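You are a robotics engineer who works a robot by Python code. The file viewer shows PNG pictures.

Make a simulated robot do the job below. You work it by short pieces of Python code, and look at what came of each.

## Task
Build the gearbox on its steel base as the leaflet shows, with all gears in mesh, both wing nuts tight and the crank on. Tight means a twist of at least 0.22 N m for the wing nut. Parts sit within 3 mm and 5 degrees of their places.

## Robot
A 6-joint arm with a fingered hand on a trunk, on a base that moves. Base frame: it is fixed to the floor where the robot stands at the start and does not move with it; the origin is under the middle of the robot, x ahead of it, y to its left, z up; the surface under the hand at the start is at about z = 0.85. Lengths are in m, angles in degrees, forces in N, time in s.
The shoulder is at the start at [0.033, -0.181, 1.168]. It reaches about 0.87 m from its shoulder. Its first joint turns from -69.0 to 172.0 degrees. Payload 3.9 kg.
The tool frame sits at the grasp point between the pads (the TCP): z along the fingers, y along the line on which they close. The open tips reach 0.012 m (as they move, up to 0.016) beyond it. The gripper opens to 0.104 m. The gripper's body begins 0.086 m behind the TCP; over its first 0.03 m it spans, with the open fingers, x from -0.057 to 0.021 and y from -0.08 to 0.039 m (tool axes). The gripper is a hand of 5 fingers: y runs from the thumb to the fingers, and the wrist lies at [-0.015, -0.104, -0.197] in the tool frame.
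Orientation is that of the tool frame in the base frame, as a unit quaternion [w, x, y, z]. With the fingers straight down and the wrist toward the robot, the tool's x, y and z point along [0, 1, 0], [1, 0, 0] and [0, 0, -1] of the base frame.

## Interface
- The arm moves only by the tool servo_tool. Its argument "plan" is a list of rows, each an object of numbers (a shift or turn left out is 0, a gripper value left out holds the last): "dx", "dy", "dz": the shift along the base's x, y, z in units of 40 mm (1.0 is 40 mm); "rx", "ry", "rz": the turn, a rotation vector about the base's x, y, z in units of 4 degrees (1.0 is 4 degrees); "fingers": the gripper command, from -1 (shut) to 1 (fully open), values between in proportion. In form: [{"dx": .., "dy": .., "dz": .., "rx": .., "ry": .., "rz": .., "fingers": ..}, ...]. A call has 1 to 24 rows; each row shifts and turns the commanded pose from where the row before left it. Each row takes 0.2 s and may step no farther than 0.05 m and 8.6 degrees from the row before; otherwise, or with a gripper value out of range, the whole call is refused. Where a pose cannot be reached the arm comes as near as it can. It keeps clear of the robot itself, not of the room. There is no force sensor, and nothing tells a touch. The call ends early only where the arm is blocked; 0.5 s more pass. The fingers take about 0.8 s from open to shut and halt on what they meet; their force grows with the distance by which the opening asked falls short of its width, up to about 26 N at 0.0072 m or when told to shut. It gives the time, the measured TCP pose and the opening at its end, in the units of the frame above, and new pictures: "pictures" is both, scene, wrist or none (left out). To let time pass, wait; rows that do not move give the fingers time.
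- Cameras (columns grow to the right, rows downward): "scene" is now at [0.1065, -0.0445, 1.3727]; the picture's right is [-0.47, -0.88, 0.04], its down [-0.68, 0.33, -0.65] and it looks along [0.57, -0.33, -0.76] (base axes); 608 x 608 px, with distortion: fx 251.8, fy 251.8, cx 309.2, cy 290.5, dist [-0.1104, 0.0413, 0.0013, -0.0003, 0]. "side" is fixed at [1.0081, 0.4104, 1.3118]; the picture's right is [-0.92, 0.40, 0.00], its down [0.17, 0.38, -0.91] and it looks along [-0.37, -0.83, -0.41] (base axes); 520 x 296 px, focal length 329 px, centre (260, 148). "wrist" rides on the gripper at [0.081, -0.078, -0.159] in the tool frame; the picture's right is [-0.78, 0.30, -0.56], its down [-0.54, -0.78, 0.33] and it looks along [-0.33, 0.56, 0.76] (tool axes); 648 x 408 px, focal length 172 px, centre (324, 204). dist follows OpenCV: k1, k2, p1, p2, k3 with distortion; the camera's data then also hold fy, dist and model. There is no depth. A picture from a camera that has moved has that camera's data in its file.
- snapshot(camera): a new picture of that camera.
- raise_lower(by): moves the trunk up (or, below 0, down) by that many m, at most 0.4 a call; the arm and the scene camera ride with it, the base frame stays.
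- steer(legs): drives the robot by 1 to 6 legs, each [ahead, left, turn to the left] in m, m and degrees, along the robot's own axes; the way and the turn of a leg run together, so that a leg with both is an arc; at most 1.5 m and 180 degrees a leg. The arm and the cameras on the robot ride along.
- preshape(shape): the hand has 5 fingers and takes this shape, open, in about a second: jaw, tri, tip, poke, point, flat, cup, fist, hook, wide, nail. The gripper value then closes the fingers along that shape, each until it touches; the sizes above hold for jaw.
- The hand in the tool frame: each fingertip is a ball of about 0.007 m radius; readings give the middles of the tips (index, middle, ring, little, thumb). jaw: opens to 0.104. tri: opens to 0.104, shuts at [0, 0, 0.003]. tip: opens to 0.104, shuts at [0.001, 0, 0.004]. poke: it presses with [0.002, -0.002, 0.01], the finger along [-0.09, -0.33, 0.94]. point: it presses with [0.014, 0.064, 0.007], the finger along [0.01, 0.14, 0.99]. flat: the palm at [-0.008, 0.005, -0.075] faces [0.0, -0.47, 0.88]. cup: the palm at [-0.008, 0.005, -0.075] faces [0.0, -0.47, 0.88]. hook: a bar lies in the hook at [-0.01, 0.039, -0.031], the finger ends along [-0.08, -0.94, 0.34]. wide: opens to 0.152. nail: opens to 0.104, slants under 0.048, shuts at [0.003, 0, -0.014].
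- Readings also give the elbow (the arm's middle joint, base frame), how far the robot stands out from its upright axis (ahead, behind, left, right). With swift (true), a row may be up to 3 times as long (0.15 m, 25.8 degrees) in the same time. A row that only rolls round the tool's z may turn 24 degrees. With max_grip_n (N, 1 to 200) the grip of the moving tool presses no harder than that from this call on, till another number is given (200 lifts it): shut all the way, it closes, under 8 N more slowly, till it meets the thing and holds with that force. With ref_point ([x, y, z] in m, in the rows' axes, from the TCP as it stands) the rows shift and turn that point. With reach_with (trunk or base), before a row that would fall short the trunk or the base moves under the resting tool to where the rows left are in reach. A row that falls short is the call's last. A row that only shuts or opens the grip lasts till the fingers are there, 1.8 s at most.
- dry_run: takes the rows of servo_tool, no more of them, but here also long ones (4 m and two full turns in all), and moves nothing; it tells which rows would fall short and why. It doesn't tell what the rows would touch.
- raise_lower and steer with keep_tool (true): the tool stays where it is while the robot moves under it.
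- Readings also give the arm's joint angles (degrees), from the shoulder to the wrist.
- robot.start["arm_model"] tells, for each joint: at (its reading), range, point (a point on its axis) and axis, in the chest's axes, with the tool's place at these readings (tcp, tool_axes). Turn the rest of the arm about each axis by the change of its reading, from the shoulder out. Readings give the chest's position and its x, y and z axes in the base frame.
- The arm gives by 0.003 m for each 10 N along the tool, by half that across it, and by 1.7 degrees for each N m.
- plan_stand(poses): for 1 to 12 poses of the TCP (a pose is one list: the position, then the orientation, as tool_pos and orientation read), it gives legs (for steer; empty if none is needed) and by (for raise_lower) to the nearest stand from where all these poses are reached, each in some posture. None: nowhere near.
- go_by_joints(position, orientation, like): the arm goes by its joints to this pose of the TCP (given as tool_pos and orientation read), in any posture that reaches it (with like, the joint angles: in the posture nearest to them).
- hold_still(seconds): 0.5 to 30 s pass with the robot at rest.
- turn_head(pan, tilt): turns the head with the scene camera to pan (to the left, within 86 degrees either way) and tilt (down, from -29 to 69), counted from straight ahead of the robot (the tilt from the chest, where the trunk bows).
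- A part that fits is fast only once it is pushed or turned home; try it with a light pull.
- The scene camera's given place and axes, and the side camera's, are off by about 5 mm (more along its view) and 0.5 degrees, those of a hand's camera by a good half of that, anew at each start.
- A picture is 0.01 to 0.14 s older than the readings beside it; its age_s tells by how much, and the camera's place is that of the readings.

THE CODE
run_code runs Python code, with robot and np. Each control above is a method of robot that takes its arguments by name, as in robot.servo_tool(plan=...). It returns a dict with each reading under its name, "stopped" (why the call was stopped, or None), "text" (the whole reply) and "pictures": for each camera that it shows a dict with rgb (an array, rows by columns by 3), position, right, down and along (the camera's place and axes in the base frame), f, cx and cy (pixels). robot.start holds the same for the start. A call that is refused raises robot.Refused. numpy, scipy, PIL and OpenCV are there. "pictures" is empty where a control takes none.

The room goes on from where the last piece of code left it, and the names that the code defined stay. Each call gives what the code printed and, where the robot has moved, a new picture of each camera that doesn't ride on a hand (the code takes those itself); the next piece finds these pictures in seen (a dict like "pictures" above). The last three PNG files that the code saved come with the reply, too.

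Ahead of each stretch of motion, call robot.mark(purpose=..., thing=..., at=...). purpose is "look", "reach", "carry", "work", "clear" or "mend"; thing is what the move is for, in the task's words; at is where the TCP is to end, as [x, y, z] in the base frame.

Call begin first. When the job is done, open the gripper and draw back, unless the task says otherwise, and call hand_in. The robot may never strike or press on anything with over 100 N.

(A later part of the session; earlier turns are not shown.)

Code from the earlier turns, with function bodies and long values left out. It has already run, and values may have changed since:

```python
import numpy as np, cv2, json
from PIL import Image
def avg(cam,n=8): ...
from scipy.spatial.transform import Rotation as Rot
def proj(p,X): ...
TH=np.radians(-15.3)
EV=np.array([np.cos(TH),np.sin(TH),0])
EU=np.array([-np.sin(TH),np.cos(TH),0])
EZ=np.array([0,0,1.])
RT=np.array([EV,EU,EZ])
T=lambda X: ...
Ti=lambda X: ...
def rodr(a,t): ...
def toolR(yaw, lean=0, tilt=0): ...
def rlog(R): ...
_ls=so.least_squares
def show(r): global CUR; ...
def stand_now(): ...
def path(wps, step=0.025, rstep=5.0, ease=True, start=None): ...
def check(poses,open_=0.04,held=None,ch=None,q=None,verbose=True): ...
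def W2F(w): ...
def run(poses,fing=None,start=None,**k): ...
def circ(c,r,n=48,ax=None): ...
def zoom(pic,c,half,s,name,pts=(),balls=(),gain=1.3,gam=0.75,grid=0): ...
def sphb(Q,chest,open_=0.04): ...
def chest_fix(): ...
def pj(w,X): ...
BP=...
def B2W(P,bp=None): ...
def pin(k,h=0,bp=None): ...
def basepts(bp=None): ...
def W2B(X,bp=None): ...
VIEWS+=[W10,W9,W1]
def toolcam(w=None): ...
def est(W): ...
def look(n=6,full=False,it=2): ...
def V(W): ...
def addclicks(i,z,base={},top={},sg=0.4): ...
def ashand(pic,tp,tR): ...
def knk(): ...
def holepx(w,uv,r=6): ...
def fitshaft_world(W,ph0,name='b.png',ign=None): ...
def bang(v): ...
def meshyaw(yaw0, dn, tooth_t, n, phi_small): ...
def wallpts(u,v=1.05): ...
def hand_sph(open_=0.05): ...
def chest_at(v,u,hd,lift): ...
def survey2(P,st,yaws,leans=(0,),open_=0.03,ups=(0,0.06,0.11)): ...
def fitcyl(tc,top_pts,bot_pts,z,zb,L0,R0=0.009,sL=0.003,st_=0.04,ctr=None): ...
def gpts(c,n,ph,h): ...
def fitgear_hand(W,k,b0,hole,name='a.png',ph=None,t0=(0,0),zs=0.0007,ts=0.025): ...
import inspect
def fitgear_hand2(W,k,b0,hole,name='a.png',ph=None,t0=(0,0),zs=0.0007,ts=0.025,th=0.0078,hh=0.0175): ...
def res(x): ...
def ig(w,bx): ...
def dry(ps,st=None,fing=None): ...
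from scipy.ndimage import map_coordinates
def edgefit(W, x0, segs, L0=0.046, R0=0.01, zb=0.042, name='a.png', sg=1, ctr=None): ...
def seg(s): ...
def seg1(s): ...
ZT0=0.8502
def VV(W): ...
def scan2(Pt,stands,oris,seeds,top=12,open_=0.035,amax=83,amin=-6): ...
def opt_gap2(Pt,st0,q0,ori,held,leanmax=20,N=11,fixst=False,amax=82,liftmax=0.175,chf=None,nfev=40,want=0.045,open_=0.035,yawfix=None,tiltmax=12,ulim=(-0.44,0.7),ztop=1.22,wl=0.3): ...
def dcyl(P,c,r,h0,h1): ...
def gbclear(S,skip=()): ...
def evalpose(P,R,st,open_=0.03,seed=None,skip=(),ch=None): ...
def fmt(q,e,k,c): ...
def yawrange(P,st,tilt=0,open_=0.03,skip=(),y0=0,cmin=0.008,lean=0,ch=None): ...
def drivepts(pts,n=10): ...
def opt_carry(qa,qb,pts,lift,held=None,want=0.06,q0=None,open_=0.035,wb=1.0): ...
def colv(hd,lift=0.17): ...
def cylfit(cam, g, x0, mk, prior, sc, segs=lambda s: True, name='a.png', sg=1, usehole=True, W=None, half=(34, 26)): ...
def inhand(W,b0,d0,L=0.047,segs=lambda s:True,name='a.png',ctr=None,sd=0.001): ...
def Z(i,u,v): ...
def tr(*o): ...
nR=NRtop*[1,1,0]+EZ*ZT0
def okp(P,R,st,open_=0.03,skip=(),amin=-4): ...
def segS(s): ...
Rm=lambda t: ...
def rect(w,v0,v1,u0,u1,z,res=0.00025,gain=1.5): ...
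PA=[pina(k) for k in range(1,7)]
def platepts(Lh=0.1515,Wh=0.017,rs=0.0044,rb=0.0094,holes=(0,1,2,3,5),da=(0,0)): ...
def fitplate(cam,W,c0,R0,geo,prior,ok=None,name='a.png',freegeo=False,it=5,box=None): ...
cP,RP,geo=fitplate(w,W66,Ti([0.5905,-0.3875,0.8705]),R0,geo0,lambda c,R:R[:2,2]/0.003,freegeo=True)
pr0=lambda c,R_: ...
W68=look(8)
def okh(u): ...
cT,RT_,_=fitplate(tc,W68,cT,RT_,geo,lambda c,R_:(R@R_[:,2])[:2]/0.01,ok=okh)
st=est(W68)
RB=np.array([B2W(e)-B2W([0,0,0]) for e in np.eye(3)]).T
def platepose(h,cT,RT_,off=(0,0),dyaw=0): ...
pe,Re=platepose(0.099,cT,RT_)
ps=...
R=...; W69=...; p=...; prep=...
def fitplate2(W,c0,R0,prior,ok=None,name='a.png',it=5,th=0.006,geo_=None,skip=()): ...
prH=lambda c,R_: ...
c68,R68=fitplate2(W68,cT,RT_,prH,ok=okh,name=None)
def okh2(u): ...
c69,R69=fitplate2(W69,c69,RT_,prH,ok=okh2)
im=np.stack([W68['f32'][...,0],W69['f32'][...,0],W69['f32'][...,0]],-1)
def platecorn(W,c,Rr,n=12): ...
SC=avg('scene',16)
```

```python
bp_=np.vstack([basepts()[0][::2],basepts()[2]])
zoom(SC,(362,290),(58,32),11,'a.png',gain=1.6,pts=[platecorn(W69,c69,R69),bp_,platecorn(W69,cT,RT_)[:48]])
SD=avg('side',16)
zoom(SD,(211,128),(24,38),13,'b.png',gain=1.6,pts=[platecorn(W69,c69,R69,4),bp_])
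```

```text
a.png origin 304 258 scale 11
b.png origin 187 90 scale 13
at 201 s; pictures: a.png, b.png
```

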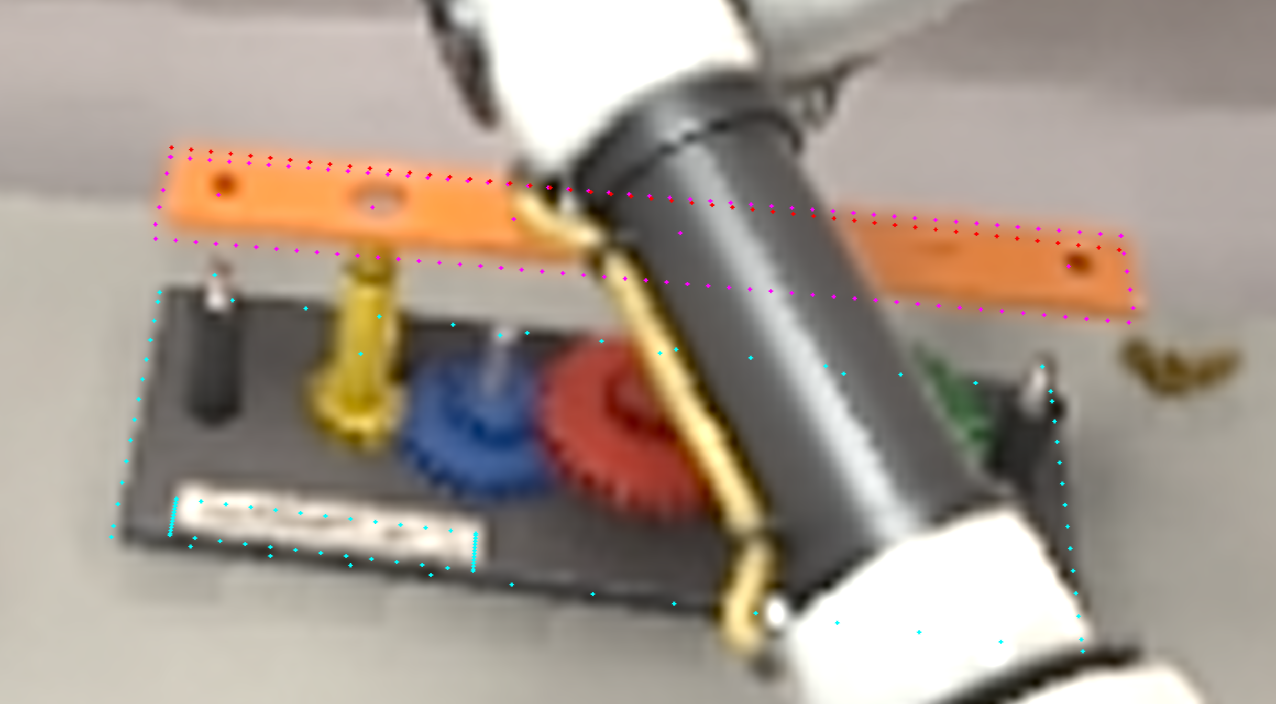

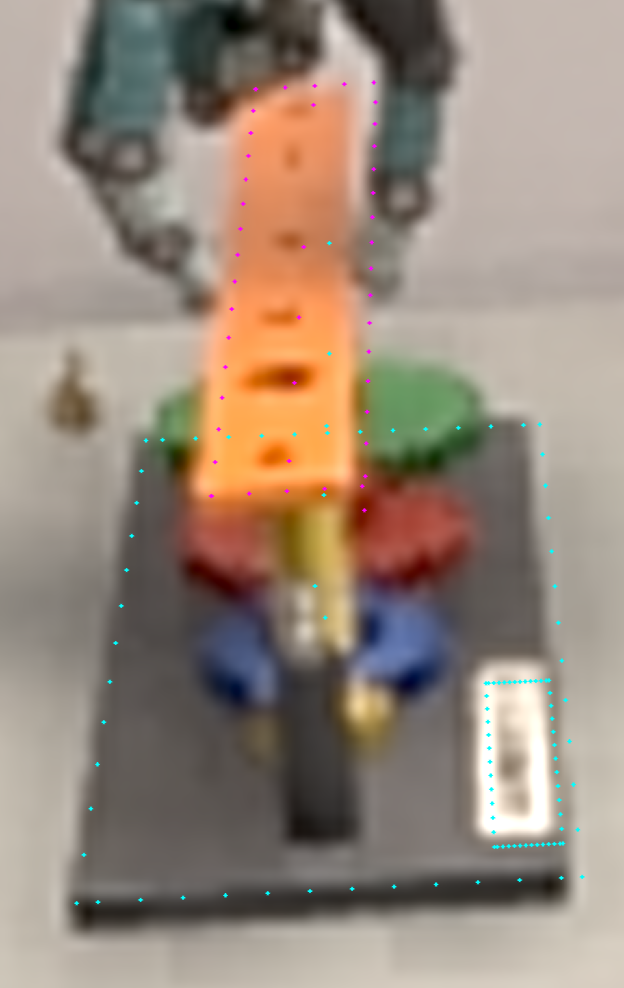

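```python
st=est(W69)
ps=[platepose(h,c69,R69) for h in (0.098,0.096,0.093,0.089,0.085,0.081,0.079)]
ps[0]=((ps[0][0]+st[0])/2,Rot.from_rotvec(rlog(ps[0][1]@st[1].T)*0.6).as_matrix()@st[1])
r=run(ps,start=st)
W70=look(8);print((W70['dp']*1000).round(1))
prH=lambda c,R_:np.r_[(R_[:,2]-R69[:,2])[:2]/[0.03,0.015],(c[2]-c69[2])/0.0007]
c70,R70=fitplate2(W70,c69,R69,prH,ok=okh2,skip=(3,));prep(W70,c70,R70)
w=V(W70);p,R=est(W70)
zoom(w,proj(w,pin(2,0.085)),(22,18),22,'b.png',gain=1.5,pts=[circ(pin(2,0.074),0.009,24),[pin(2,0.09)]])
```

```text
t 202.8 stop None T [ 0.8723 -0.4237  0.948 ] yaw -1.0 z [ 0.0194  0.0381 -0.9991] w 0.0275 q [25.0, 29.1, 0.0, 73.7, 9.4, -66.2, 31.4]
  stand [ 0.1359 -0.3316] 35.4 chest [0.0165, -0.3672, 1.3466] trunk [-0.45, 0.007] tips [[0.0085, 0.0205, 0.0039], [-0.0083, 0.0219, 0.0029], [-0.0249, -0.0038, -0.0642], [-0.0368, -0.0062, -0.0712], [0.0014, -0.0225, 0.0036]]
  err mm [-2.1 -0.7 -0.9] deg [-0.31 -0.18  0.  ]
[ 0.2  0.   0.8  0.2  0.1 -0.4]
plate cost 22 n 116 th 5.4 sd mm [0.14 0.18 0.34] deg [0.4  0.22 0.1 ]
in hand [-0.8 -1.8  0.8] [ 1.3  -2.17  0.34]
holes 1,shaft,mid,6 rel. pins [[0.7, -1.5, 78.1], [0.7, -1.5, 78.4], [0.7, -1.5, 78.9], [0.7, -1.5, 79.7]] roll 0.3
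b.png origin 230 178 scale 22
at 203 s; pictures: scene, side, a.png, b.png
```

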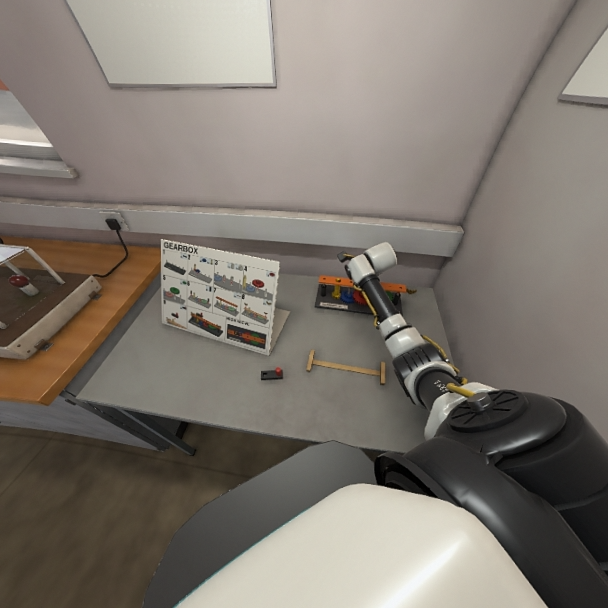

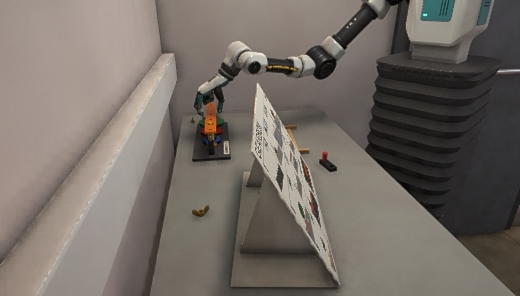

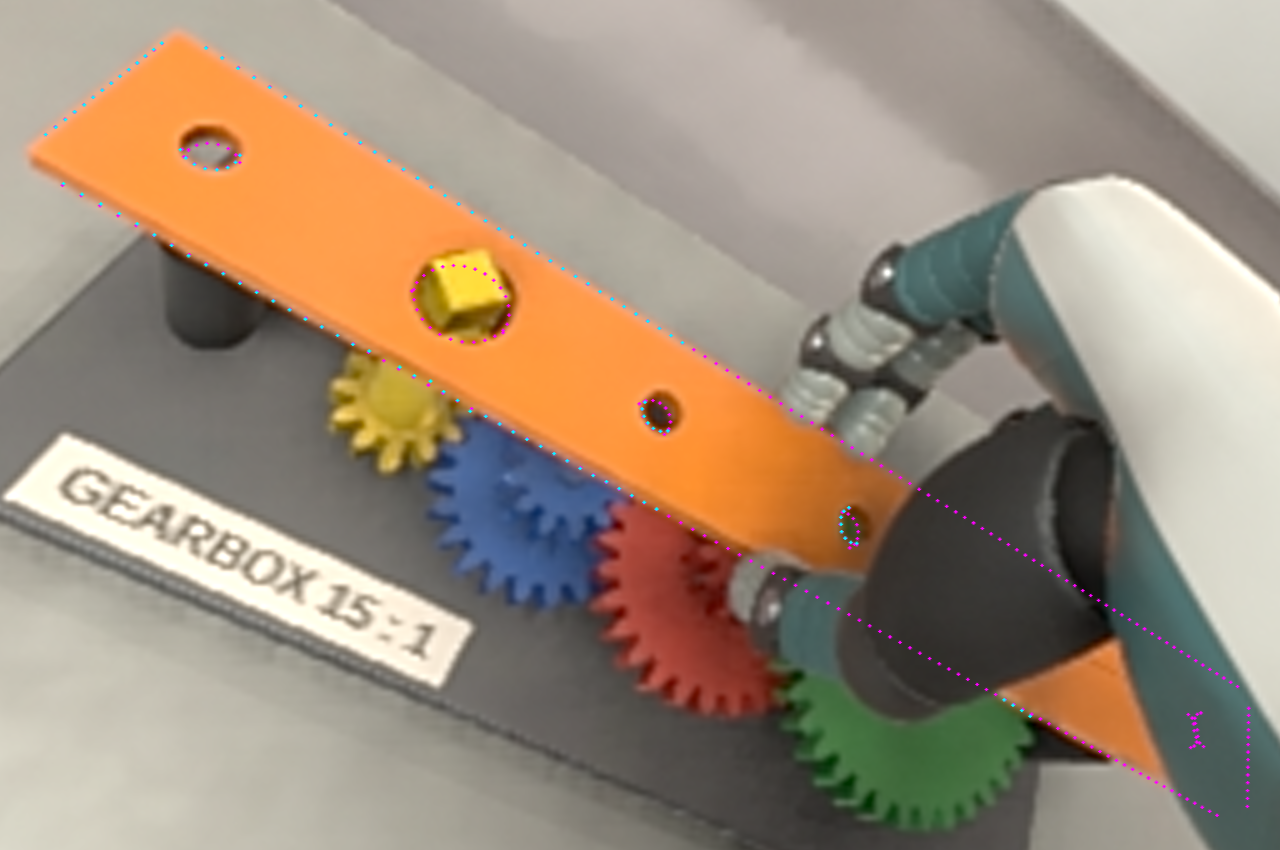

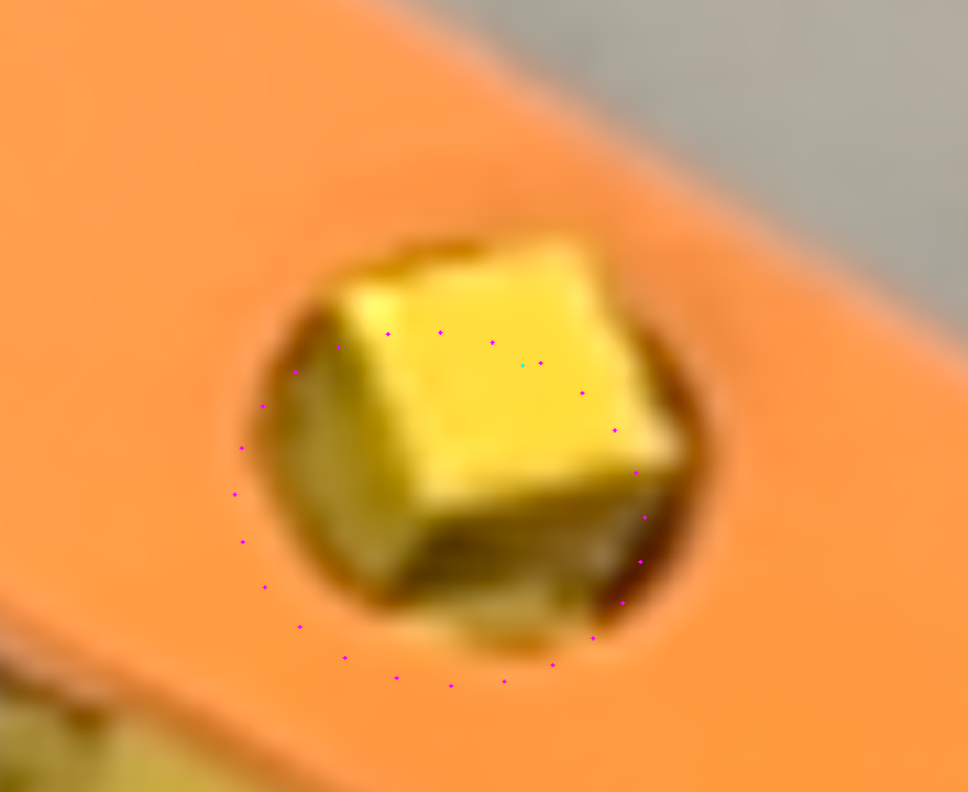

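```python
st=est(W70)
ps=[platepose(h,c70,R70,off=(0,-0.0003)) for h in (0.078,0.0765,0.0745,0.0725,0.0705)]
r=run(ps,start=st)
W71=look(8);print((W71['dp']*1000).round(1))
c71,R71=fitplate2(W71,c70,R70,prH,ok=okh2,skip=(3,),name=None);prep(W71,c71,R71)
w=V(W71)
zoom(w,proj(w,(pin(2,0.075)+pin(1,0.075))/2),(45,32),13,'b.png',gain=1.5,pts=[circ(pin(2,0.074),0.009,24),[pin(2,0.09),pin(1,0.068)]])
```

```text
t 204.1 stop None T [ 0.8749 -0.4209  0.9389] yaw -1.1 z [ 0.0156  0.0461 -0.9988] w 0.0275 q [25.3, 28.6, 0.0, 72.0, 9.5, -64.7, 31.3]
  stand [ 0.1359 -0.3316] 35.4 chest [0.0164, -0.3673, 1.3466] trunk [-0.45, 0.007] tips [[0.0085, 0.0205, 0.0039], [-0.0083, 0.0219, 0.0029], [-0.0249, -0.0038, -0.0642], [-0.0368, -0.0062, -0.0712], [0.0014, -0.0225, 0.0036]]
  err mm [ 0.8  2.1 -1.5] deg [ 0.12 -0.04 -0.06]
[ 0.3 -0.5  0.6  0.  -0.1 -0. ]
plate cost 22 n 118 th 5.4 sd mm [0.14 0.18 0.36] deg [0.4  0.22 0.1 ]
in hand [-0.8 -1.8  0.7] [ 1.51 -2.24  0.36]
holes 1,shaft,mid,6 rel. pins [[-1.3, -0.5, 70.6], [-1.3, -0.5, 70.6], [-1.3, -0.6, 70.5], [-1.3, -0.7, 70.4]] roll -0.1
b.png origin 183 152 scale 13
at 204 s; pictures: scene, side, b.png
```

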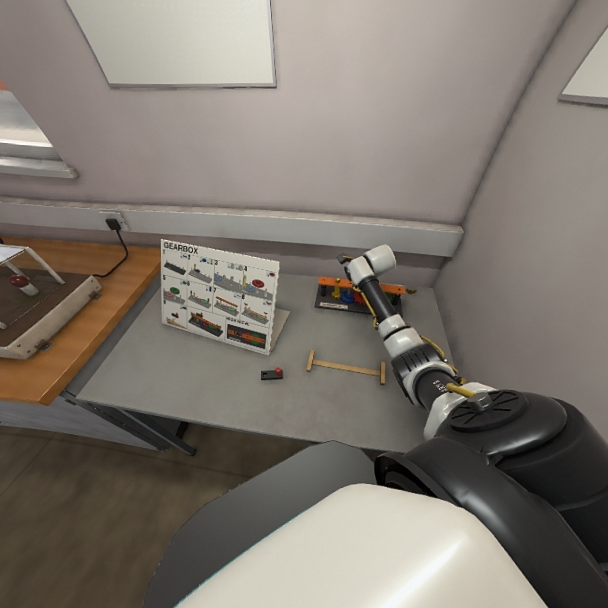

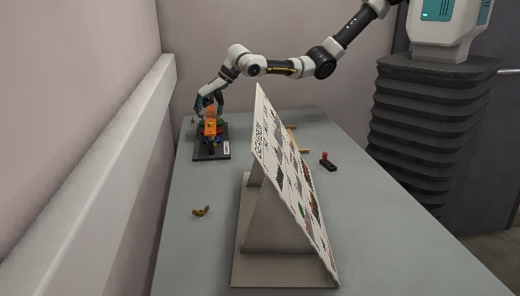

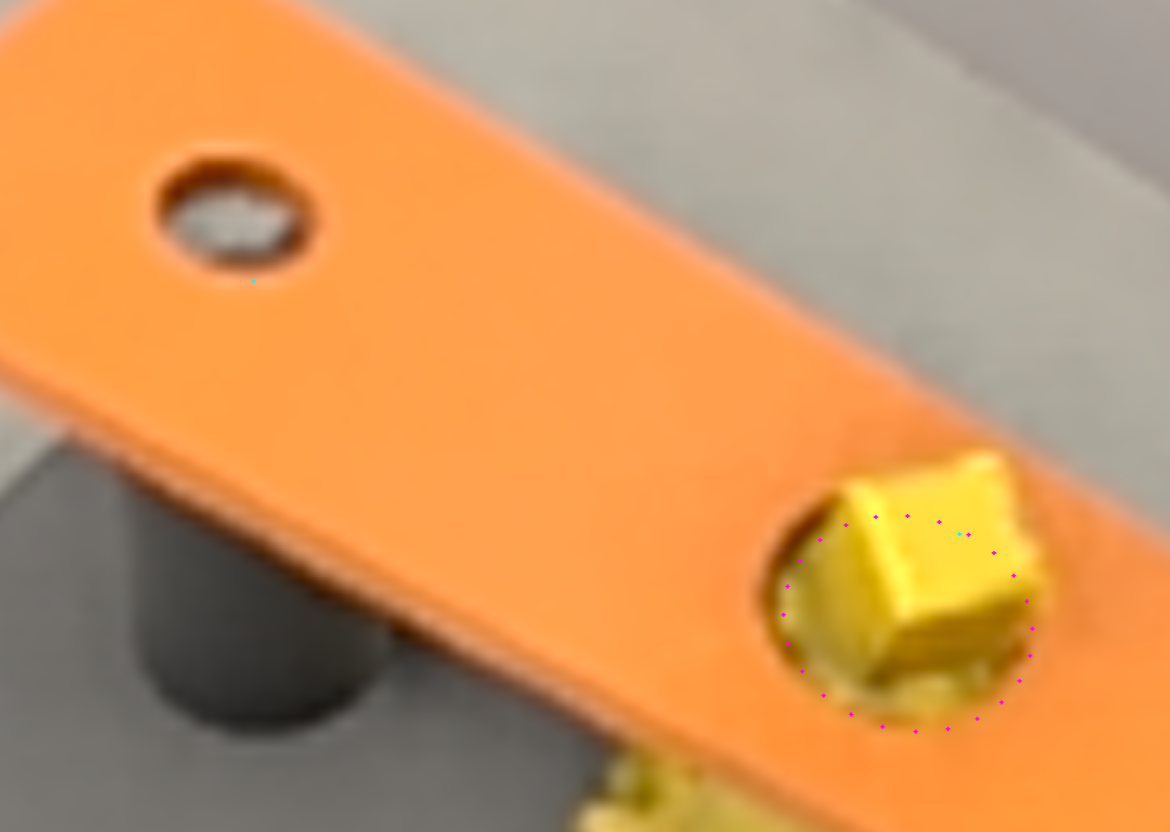

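```python
st=est(W71)
ps=[platepose(h,c71,R71,off=(-0.0003,-0.0002)) for h in (0.0695,0.0675,0.0655,0.0635,0.061,0.0585)]
r=run(ps,start=st)
W72=look(8);print((W72['dp']*1000).round(1))
c72,R72=fitplate2(W72,c71,R71,prH,ok=okh2,skip=(2,3),name='a.png');prep(W72,c72,R72)
SC=avg('scene',12)
zoom(SC,(362,295),(58,26),11,'b.png',gain=1.6)
```

```text
t 205.6 stop None T [ 0.875  -0.4223  0.9276] yaw -1.1 z [ 0.0156  0.0461 -0.9988] w 0.0275 q [25.3, 28.2, 0.0, 69.8, 9.2, -62.5, 31.0]
  stand [ 0.1359 -0.3316] 35.4 chest [0.0161, -0.3672, 1.3466] trunk [-0.45, 0.007] tips [[0.0085, 0.0205, 0.0039], [-0.0076, 0.0213, 0.0032], [-0.0249, -0.0038, -0.0642], [-0.0368, -0.0062, -0.0712], [0.0014, -0.0225, 0.0036]]
  err mm [ 0.8  0.4 -0.7] deg [ 0.06  0.18 -0.06]
[-0.1  0.1  0.4  0.4  0.  -0.4]
plate cost 28 n 108 th 5.6 sd mm [0.17 0.19 0.37] deg [0.46 0.24 0.1 ]
in hand [-0.8 -1.9  0.8] [ 1.13 -2.22  0.56]
holes 1,shaft,mid,6 rel. pins [[0.1, 1.2, 58.5], [0.1, 1.0, 58.4], [0.1, 0.6, 58.3], [0.1, 0.1, 58.2]] roll 0.2
b.png origin 304 269 scale 11
at 206 s; pictures: scene, side, a.png, b.png
```

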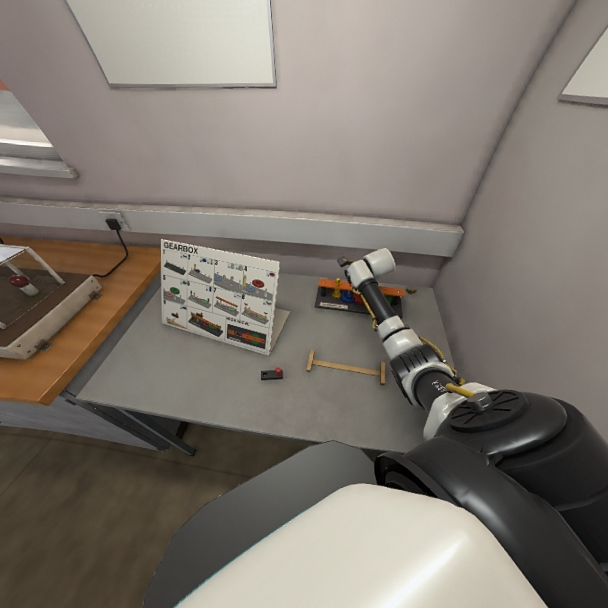

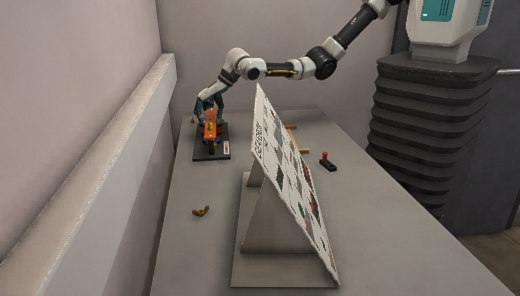

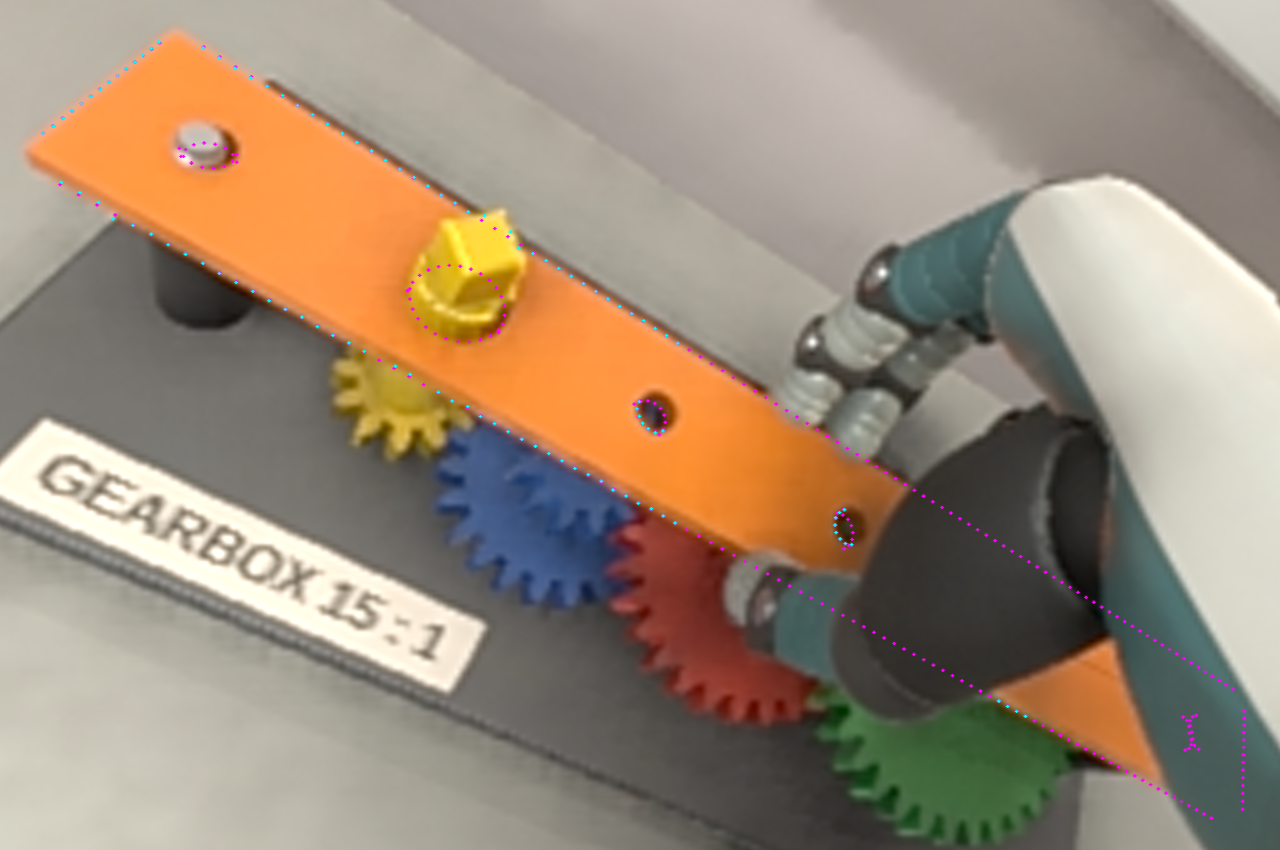

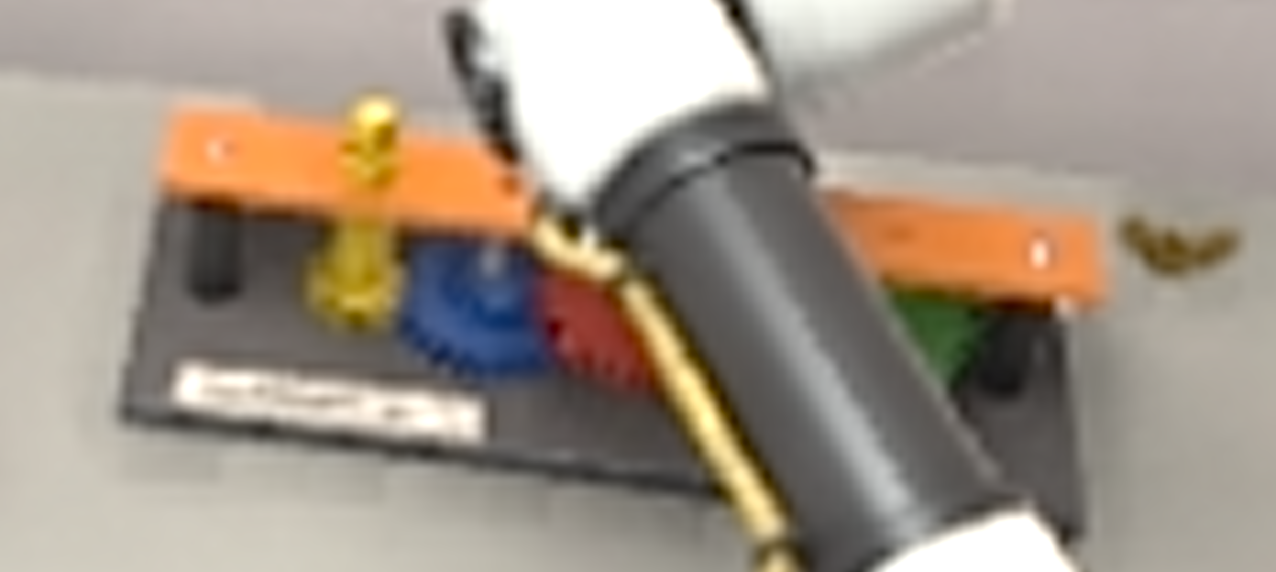

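```python
st=est(W72);p,R=st
dh=[0.002,0.004,0.006,0.008,0.0098,0.011]
ps=[(p-EZ*d-RB[:,1]*0.0003,R) for d in dh]
r=run(ps,start=st)
W73=look(8);print((W73['dp']*1000).round(1))
c73,R73=fitplate2(W73,c72,R72,prH,ok=okh2,skip=(2,3,4,5),name=None);prep(W73,c73,R73)
zoom(W73,(280,215),(130,85),5,'a.png',gain=1.5)
SC=avg('scene',12)
zoom(SC,(362,295),(58,26),11,'b.png',gain=1.6)
```

```text
t 207.1 stop None T [ 0.8754 -0.4236  0.9178] yaw -1.1 z [ 0.0156  0.0461 -0.9988] w 0.0279 q [25.3, 27.7, 0.0, 68.2, 8.7, -60.9, 31.0]
  stand [ 0.1359 -0.3316] 35.4 chest [0.0152, -0.368, 1.3466] trunk [-0.45, 0.007] tips [[0.009, 0.0212, 0.0044], [-0.0093, 0.0211, 0.0019], [-0.0249, -0.0038, -0.0642], [-0.0368, -0.0062, -0.0712], [-0.0006, -0.0227, 0.0024]]
  err mm [ 0.6 -0.6  0.6] deg [ 0.02  0.02 -0.05]
[-0.   0.4  0.4  0.8 -0.1 -0.6]
plate cost 27 n 90 th 6.0 sd mm [0.54 0.31 0.61] deg [0.7  0.45 0.16]
in hand [-0.7 -2.2  0.7] [ 0.83 -3.03  0.46]
holes 1,shaft,mid,6 rel. pins [[-0.1, 0.7, 47.2], [-0.1, 0.6, 47.8], [-0.1, 0.3, 48.9], [-0.1, -0.1, 50.5]] roll 0.5
a.png origin 150 130 scale 5
b.png origin 304 269 scale 11
at 207 s; pictures: scene, side, a.png, b.png
```

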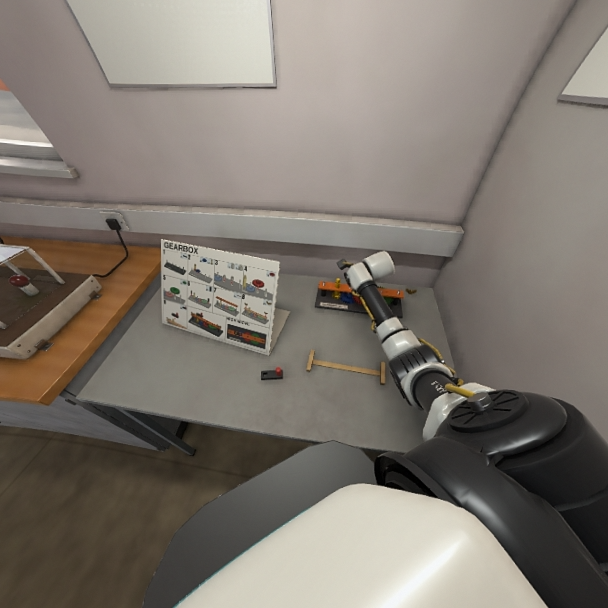

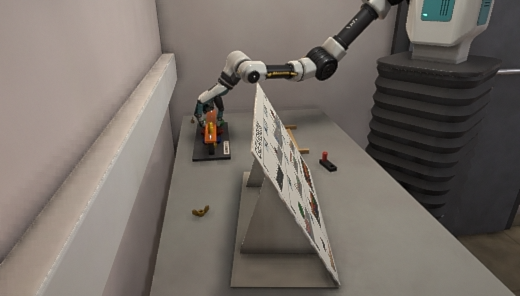

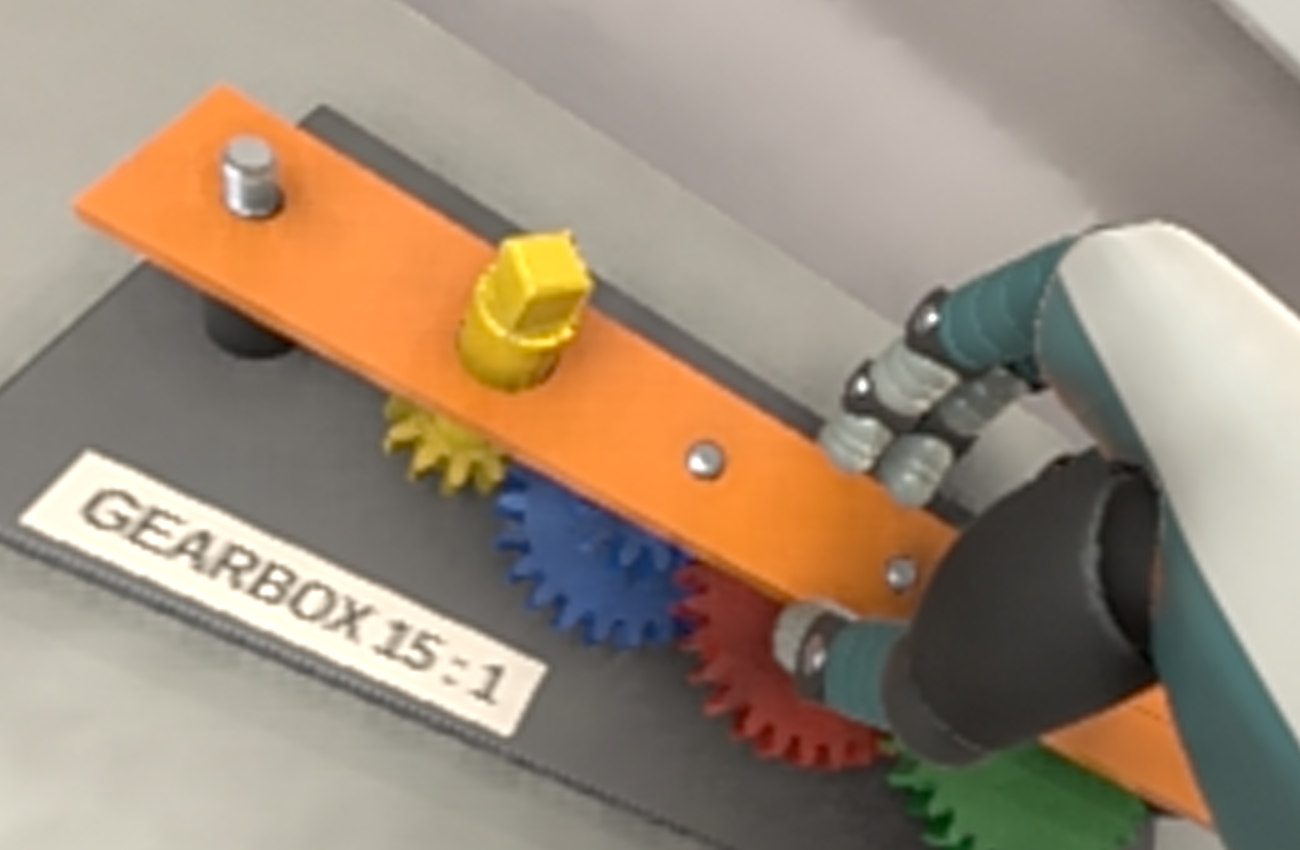

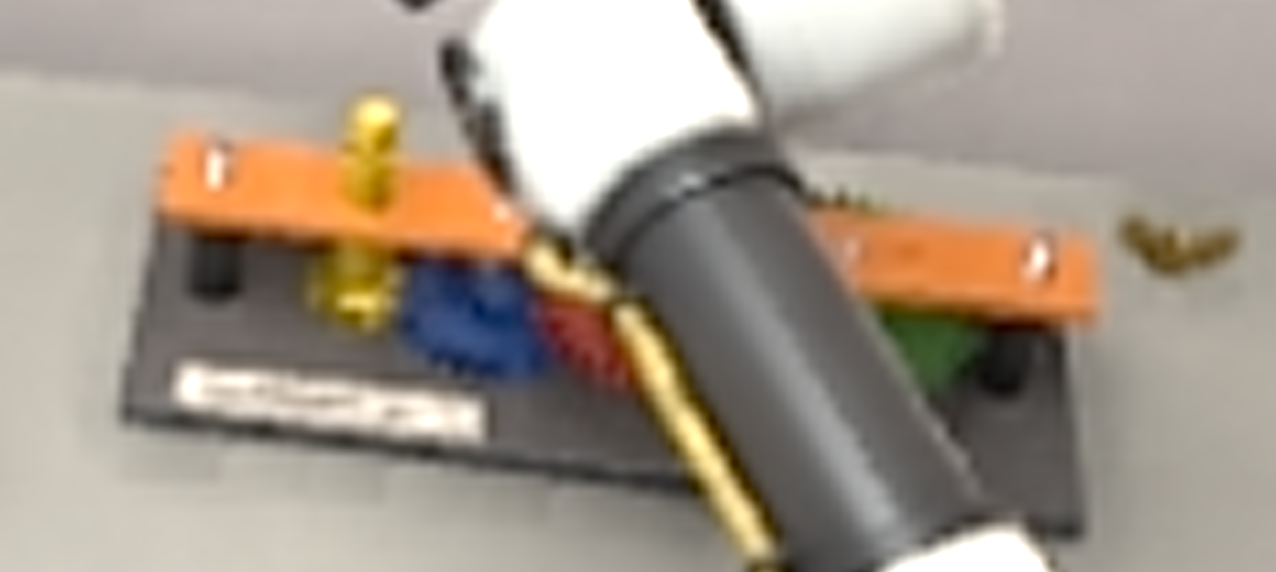

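```python
sn=stand_now()
for lift in (0.11,0.095,0.08,0.065,0.05):
    st=(*sn,lift)
    print(lift,'nutR',fmt(*evalpose(nR+EZ*0.012,toolR(-7),st,0.03,seed=[40,40,0,40,15,-50,30])),'| A',fmt(*evalpose(Ti([0.915,-0.63,0.89]),toolR(-7),st,0.03)),'| stud6',yawrange(pin(6,0.078),st,0,skip=('s6',),y0=-7,cmin=0.012))
```

```text
0.11 nutR [50, 42, 21, 24, -42, 4] E0.008 s6 55 | A [26, 49, 56, 30, -55, 21] s6 52 | stud6 [(-97, 'duct'), (73, 'reach')]
0.095 nutR [48, 43, 27, 25, -46, 6] wall 52 | A [25, 50, 59, 32, -57, 23] s6 52 | stud6 [(-97, 'duct'), (78, 'reach')]
0.08 nutR [43, 45, 36, 26, -51, 10] wall 52 | A [24, 52, 62, 33, -59, 24] s6 52 | stud6 [(-97, 'duct'), (8, 'wallR')]
0.065 nutR [41, 46, 42, 27, -54, 12] wall 52 | A [23, 54, 65, 35, -61, 26] s6 52 | stud6 [(-97, 'duct'), (-2, 'wallR')]
0.05 nutR [40, 48, 46, 28, -57, 14] wall 52 | A [23, 56, 68, 36, -63, 27] s6 52 | stud6 [(-97, 'duct'), (-7, 'wallR')]
at 207 s; pictures: none, as the robot has not moved
```

```python
st=est(W73);p,R=st;ch=chest_fix()
Rn=toolR(-7);pA=Ti([0.918,-0.630,0.985])
ps=path([(p+EZ*0.012,R),(p+EZ*0.04-EU*0.008,R),(p+EZ*0.064-EU*0.07+EV*0.005,Rn),(pA,Rn)],step=[0.009,0.018,0.03,0.038],start=st)
Q,e,c=check(ps,0.05);S_,pp,RR=sphb(Q,ch,0.05);print({k:round(float(v.min()),3) for k,v in gbclear(S_).items()})
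for l in (0.175,0.14,0.11,0.08):print(l,fmt(*evalpose(pA-EZ*(0.175-l),Rn,(*sn,l),0.032)))
n=len(ps);fg=[W2F(0.05)]*4+list(np.linspace(W2F(0.05),W2F(0.032),n-4))
if c>0.015 and dry(ps,st):
    robot.mark(purpose='clear',thing='orange plate',at=[float(x) for x in p+EZ*0.05])
    r=robot.servo_tool(plan=[dict(fingers=W2F(0.05))]);show(r)
    robot.mark(purpose='reach',thing='right wing nut',at=[float(x) for x in nR+EZ*0.012])
    r=run(ps,fing=fg)
    W74=look(8);Image.fromarray(W74['rgb']).resize((1296,816),Image.BICUBIC).save('b.png')
```

```text
rows 11 ikerr 0.0000 jm 43 maxdq 7 alpha 28..50 elb min 56 |j6| min 59 {'duct': 0.031, 'wall': 0.077, 'wallR': 0.071} end [ 28.  50.   0.  56.  31. -59.  20.]
{'shaft': 0.065, 'p3': 0.033, 'p4': 0.021, 'p5': 0.045, 's1': 0.117, 's6': 0.044, 'green': 0.024, 'red': 0.022}
0.175 [28, 49, 56, 30, -59, 21] duct 36
0.14 [27, 50, 58, 31, -59, 21] duct 40
0.11 [26, 51, 59, 31, -59, 22] duct 48
0.08 [25, 52, 61, 33, -59, 23] s6 53
dry: every row is in reach
t 208.8 stop None T [ 0.8751 -0.4232  0.9163] yaw -1.1 z [ 0.0156  0.0461 -0.9988] w 0.0505 q [25.2, 27.7, 0.0, 68.2, 8.7, -60.8, 31.0]
  stand [ 0.1359 -0.3316] 35.4 chest [0.0157, -0.3683, 1.3465] trunk [-0.45, 0.007] tips [[0.0089, 0.0324, 0.0037], [-0.0084, 0.0319, 0.0046], [-0.0252, -0.0073, -0.0567], [-0.0365, -0.0077, -0.0631], [-0.0005, -0.0325, 0.0032]]
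t 212.2 stop None T [ 0.9172 -0.6303  0.985 ] yaw -6.9 z [ 0.0013  0.0015 -1.    ] w 0.0319 q [27.1, 50.1, 0.0, 57.1, 30.5, -58.9, 21.0]
  stand [ 0.1359 -0.3316] 35.4 chest [0.016, -0.3698, 1.3465] trunk [-0.45, 0.007] tips [[0.0081, 0.0226, 0.0041], [-0.0095, 0.0229, 0.0041], [-0.0253, -0.0071, -0.0548], [-0.0361, -0.0079, -0.0622], [0.0002, -0.0238, 0.0027]]
  err mm [-0.8 -0.3  0. ] deg [ 0.09 -0.07  0.13]
at 212 s; pictures: scene, side, b.png
```

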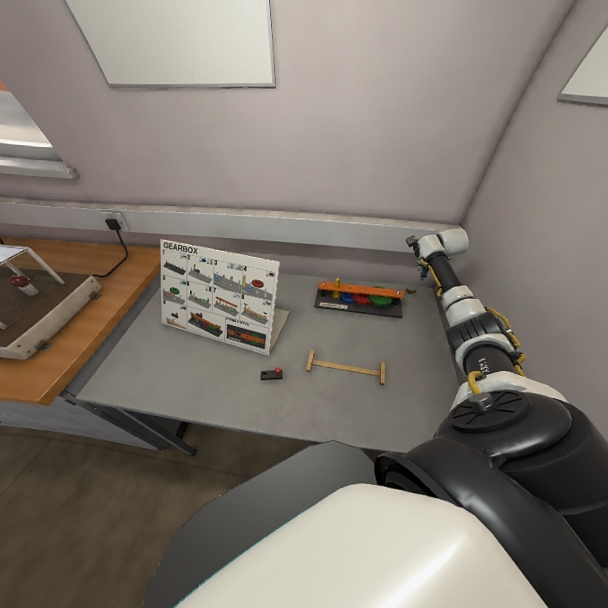

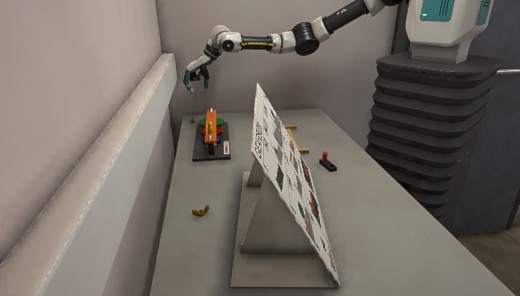

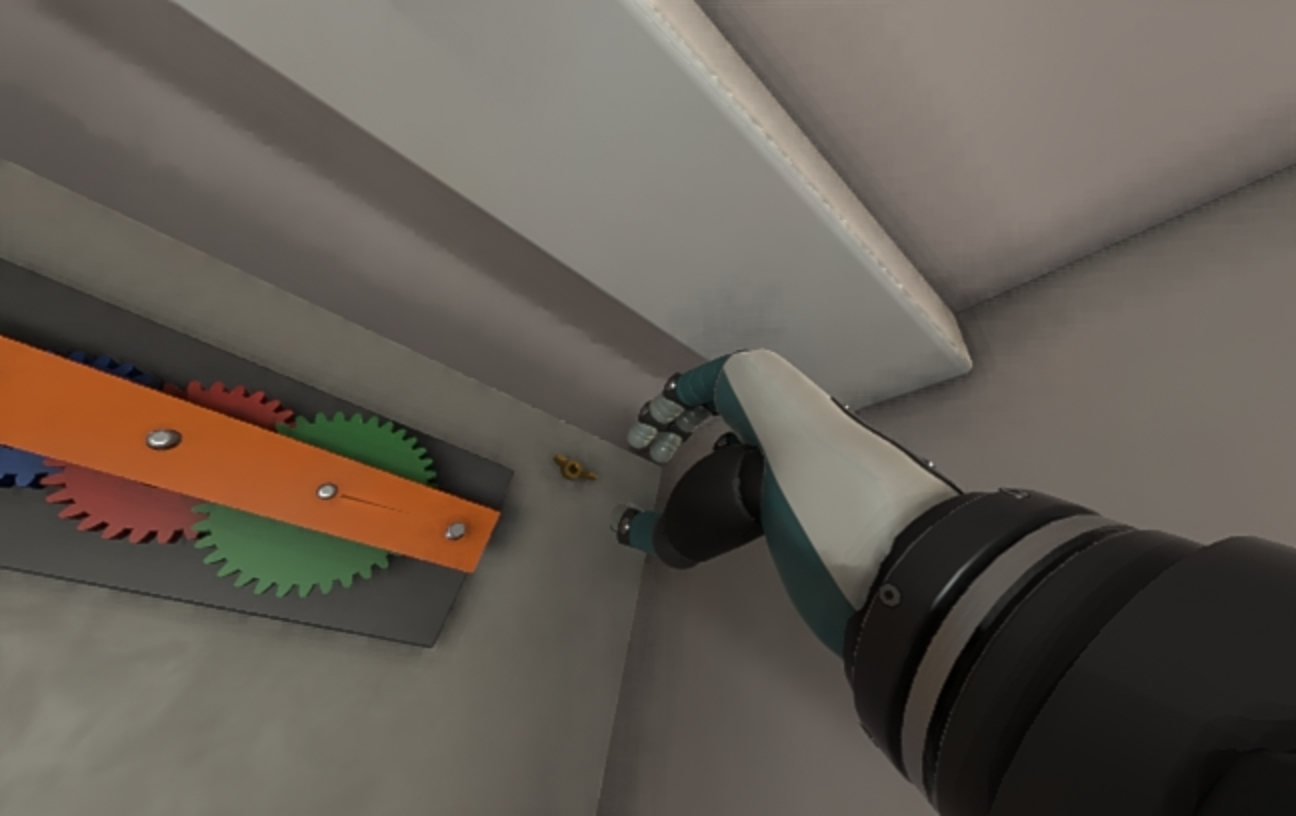

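```python
r=robot.raise_lower(by=-0.092);show(r);LIFT=0.083
W75=look(8);print((W75['dp']*1000).round(1))
WING=np.array([[0.008,0.002],[0.010,0.002],[0.0205,0.0105],[0.0205,0.0198],[0.012,0.0198],[0.008,0.010]])
def nutparts(Rh=0.008,Hh=0.010,tw=0.0016):
    t=np.linspace(0,2*np.pi,40,endpoint=False);c=np.c_[np.cos(t),np.sin(t),0*t]*Rh
    hub=np.vstack([c,c+[0,0,Hh]])
    ws=[np.array([[s*r_,y,z] for r_,z in WING for y in (-tw,tw)]) for s in (1,-1)]
    return [hub]+ws
NP_=nutparts()
def fitnut(cam,W,c0,R0,prior,occl=None,name='a.png',it=5,hole=True,half=(26,22),s_=18,wide=3.0):
    F=W['f32'].astype(float);x=np.zeros(6);sc=np.r_[[1e-3]*3,[0.03]*3]
    PR=lambda x:(c0+x[:3],Rot.from_rotvec(x[3:6]).as_matrix()@R0)
    def hulls(x):
        c,R=PR(x);o=[]
        for P in NP_:
            u=pj(cam,c+P@R.T);o.append((P,u,cv2.convexHull(u.astype(np.float32),returnPoints=False)[:,0]))
        return o
    for i in range(it):
        Hs=hulls(x);S3=[];N=[];U=[];Tn=[]
        for k,(P,u,ix) in enumerate(Hs):
            cen=u[ix].mean(0)
            for a,b in zip(ix,np.roll(ix,-1)):
                d=u[b]-u[a];L=np.linalg.norm(d)
                if L<0.25:continue
                n=np.array([d[1],-d[0]])/L;n*=np.sign((u[a]-cen)@n);m_=max(1,int(L/0.9))
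                for t in (np.arange(m_)+0.5)/m_:
                    q=u[a]+d*t
                    if any(cv2.pointPolygonTest(H[1][H[2]].astype(np.float32),(float(q[0]+n[0]),float(q[1]+n[1])),True)>-0.8 for j,H in enumerate(Hs) if j!=k):continue
                    if occl is not None and occl(q):continue
                    S3.append(P[a]+(P[b]-P[a])*t);N.append(n);U.append(q)
        if hole:
            c,R=PR(x);t=np.linspace(0,2*np.pi,20,endpoint=False);Ph=np.c_[np.cos(t),np.sin(t),0*t]*0.0044+[0,0,0.010];uh=pj(cam,c+Ph@R.T)
        S3,N,U=np.array(S3),np.array(N),np.array(U);rg=wide if i<2 else 1.6;ss=np.arange(-rg,rg+0.01,0.1);E=np.full_like(U,np.nan)
        for j in range(len(U)):
            pts=((U[j]+ss[:,None]*N[j])[:,::-1]).T;pr=np.array([map_coordinates(F[...,c],pts,order=3,prefilter=False) for c in range(3)]).T
            dc=pr[:3].mean(0)-pr[-3:].mean(0);L=np.linalg.norm(dc)
            if L<15:continue
            d=-np.gradient(pr@dc/L);k=d.argmax()
            if 2<k<len(ss)-3:E[j]=U[j]+ss[k]*N[j]
        m=~np.isnan(E[:,0])
        def res(y):
            c,R=PR(x+y*sc);return np.r_[((pj(cam,c+S3@R.T)-E)*N).sum(1)[m]/0.35,prior(c,R)]
        s=_ls(res,np.zeros(6),jac=lambda y:np.array([(res(y+0.01*e)-res(y-0.01*e))/0.02 for e in np.eye(6)]).T,loss='soft_l1');x=x+s.x*sc
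    c,R=PR(x);sd=np.sqrt(np.diag(np.linalg.inv(s.jac.T@s.jac)))*sc
    if name:
        cc=pj(cam,c+R[:,2]*0.01)[0];z=zoom(W,cc,half,s_,None,gain=1.8);o=(int(cc[0]-half[0]),int(cc[1]-half[1]));f=lambda uv:(int(((uv[0]+.5-o[0])*s_-.5)*16),int(((uv[1]+.5-o[1])*s_-.5)*16))
        for P,u,ix in hulls(x):cv2.polylines(z,[np.array([f(q) for q in u[ix]])],True,(255,0,255),1,cv2.LINE_AA,4)
        for uv in E[m]:cv2.circle(z,f(uv),30,(0,255,255),-1,cv2.LINE_AA,4)
        t=np.linspace(0,2*np.pi,20,endpoint=False)
        for uv in pj(cam,c+(np.c_[np.cos(t),np.sin(t),0*t]*0.0044+[0,0,0.010])@R.T):cv2.circle(z,f(uv),24,(255,0,0),-1,cv2.LINE_AA,4)
        Image.fromarray(z).save(name)
    print('nut cost %.0f n %d'%(s.cost,m.sum()),'sd',(sd[:3]*1000).round(2),np.degrees(sd[3:]).round(1))
    return c,R
def wang(R): e=RT@R[:,0];return np.degrees(np.arctan2(e[1],e[0]))
RN0=rodr(EZ,TH+np.radians(82.8));prW=lambda c,R:np.r_[R[:2,2]/0.002,(c[2]-ZT0)/0.001]
for i in (7,14,len(VIEWS)-2,len(VIEWS)-1):
    cN,RN=fitnut(V(VIEWS[i]),VIEWS[i],nR,RN0,prW);print(T(cN),wang(RN))
```

```text
t 213.9 stop None T [ 0.9175 -0.6286  0.8951] yaw -6.9 z [ 0.0015 -0.0013 -1.    ] w 0.0319 q [25.9, 51.7, 0.0, 59.9, 32.1, -59.3, 22.6]
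  stand [ 0.136  -0.3316] 35.4 chest [0.0231, -0.3666, 1.255] trunk [-0.358, 0.099] tips [[0.0081, 0.0226, 0.0041], [-0.0095, 0.0229, 0.0041], [-0.0253, -0.0071, -0.0548], [-0.0361, -0.0079, -0.0622], [0.0002, -0.0238, 0.0027]]
[ 0.  -0.2 -0.1 -0.  -0.  -0.1]
nut cost 52 n 120 sd [0.64 0.42 0.52] [0.1 0.1 0.5]
[ 0.948  -0.6308  0.85  ] 83.8310187676652
nut cost 14 n 102 sd [0.29 0.31 0.65] [0.1 0.1 0.3]
[ 0.9486 -0.6309  0.8493] 84.1521045964986
nut cost 35 n 53 sd [0.38 0.61 1.47] [0.1 0.1 0.9]
[ 0.9485 -0.6307  0.8493] 84.38227305927262
nut cost 18 n 64 sd [0.38 0.55 1.01] [0.1 0.1 0.5]
[ 0.9486 -0.6308  0.8497] 83.76478814868939
at 214 s; pictures: scene, side, a.png
```

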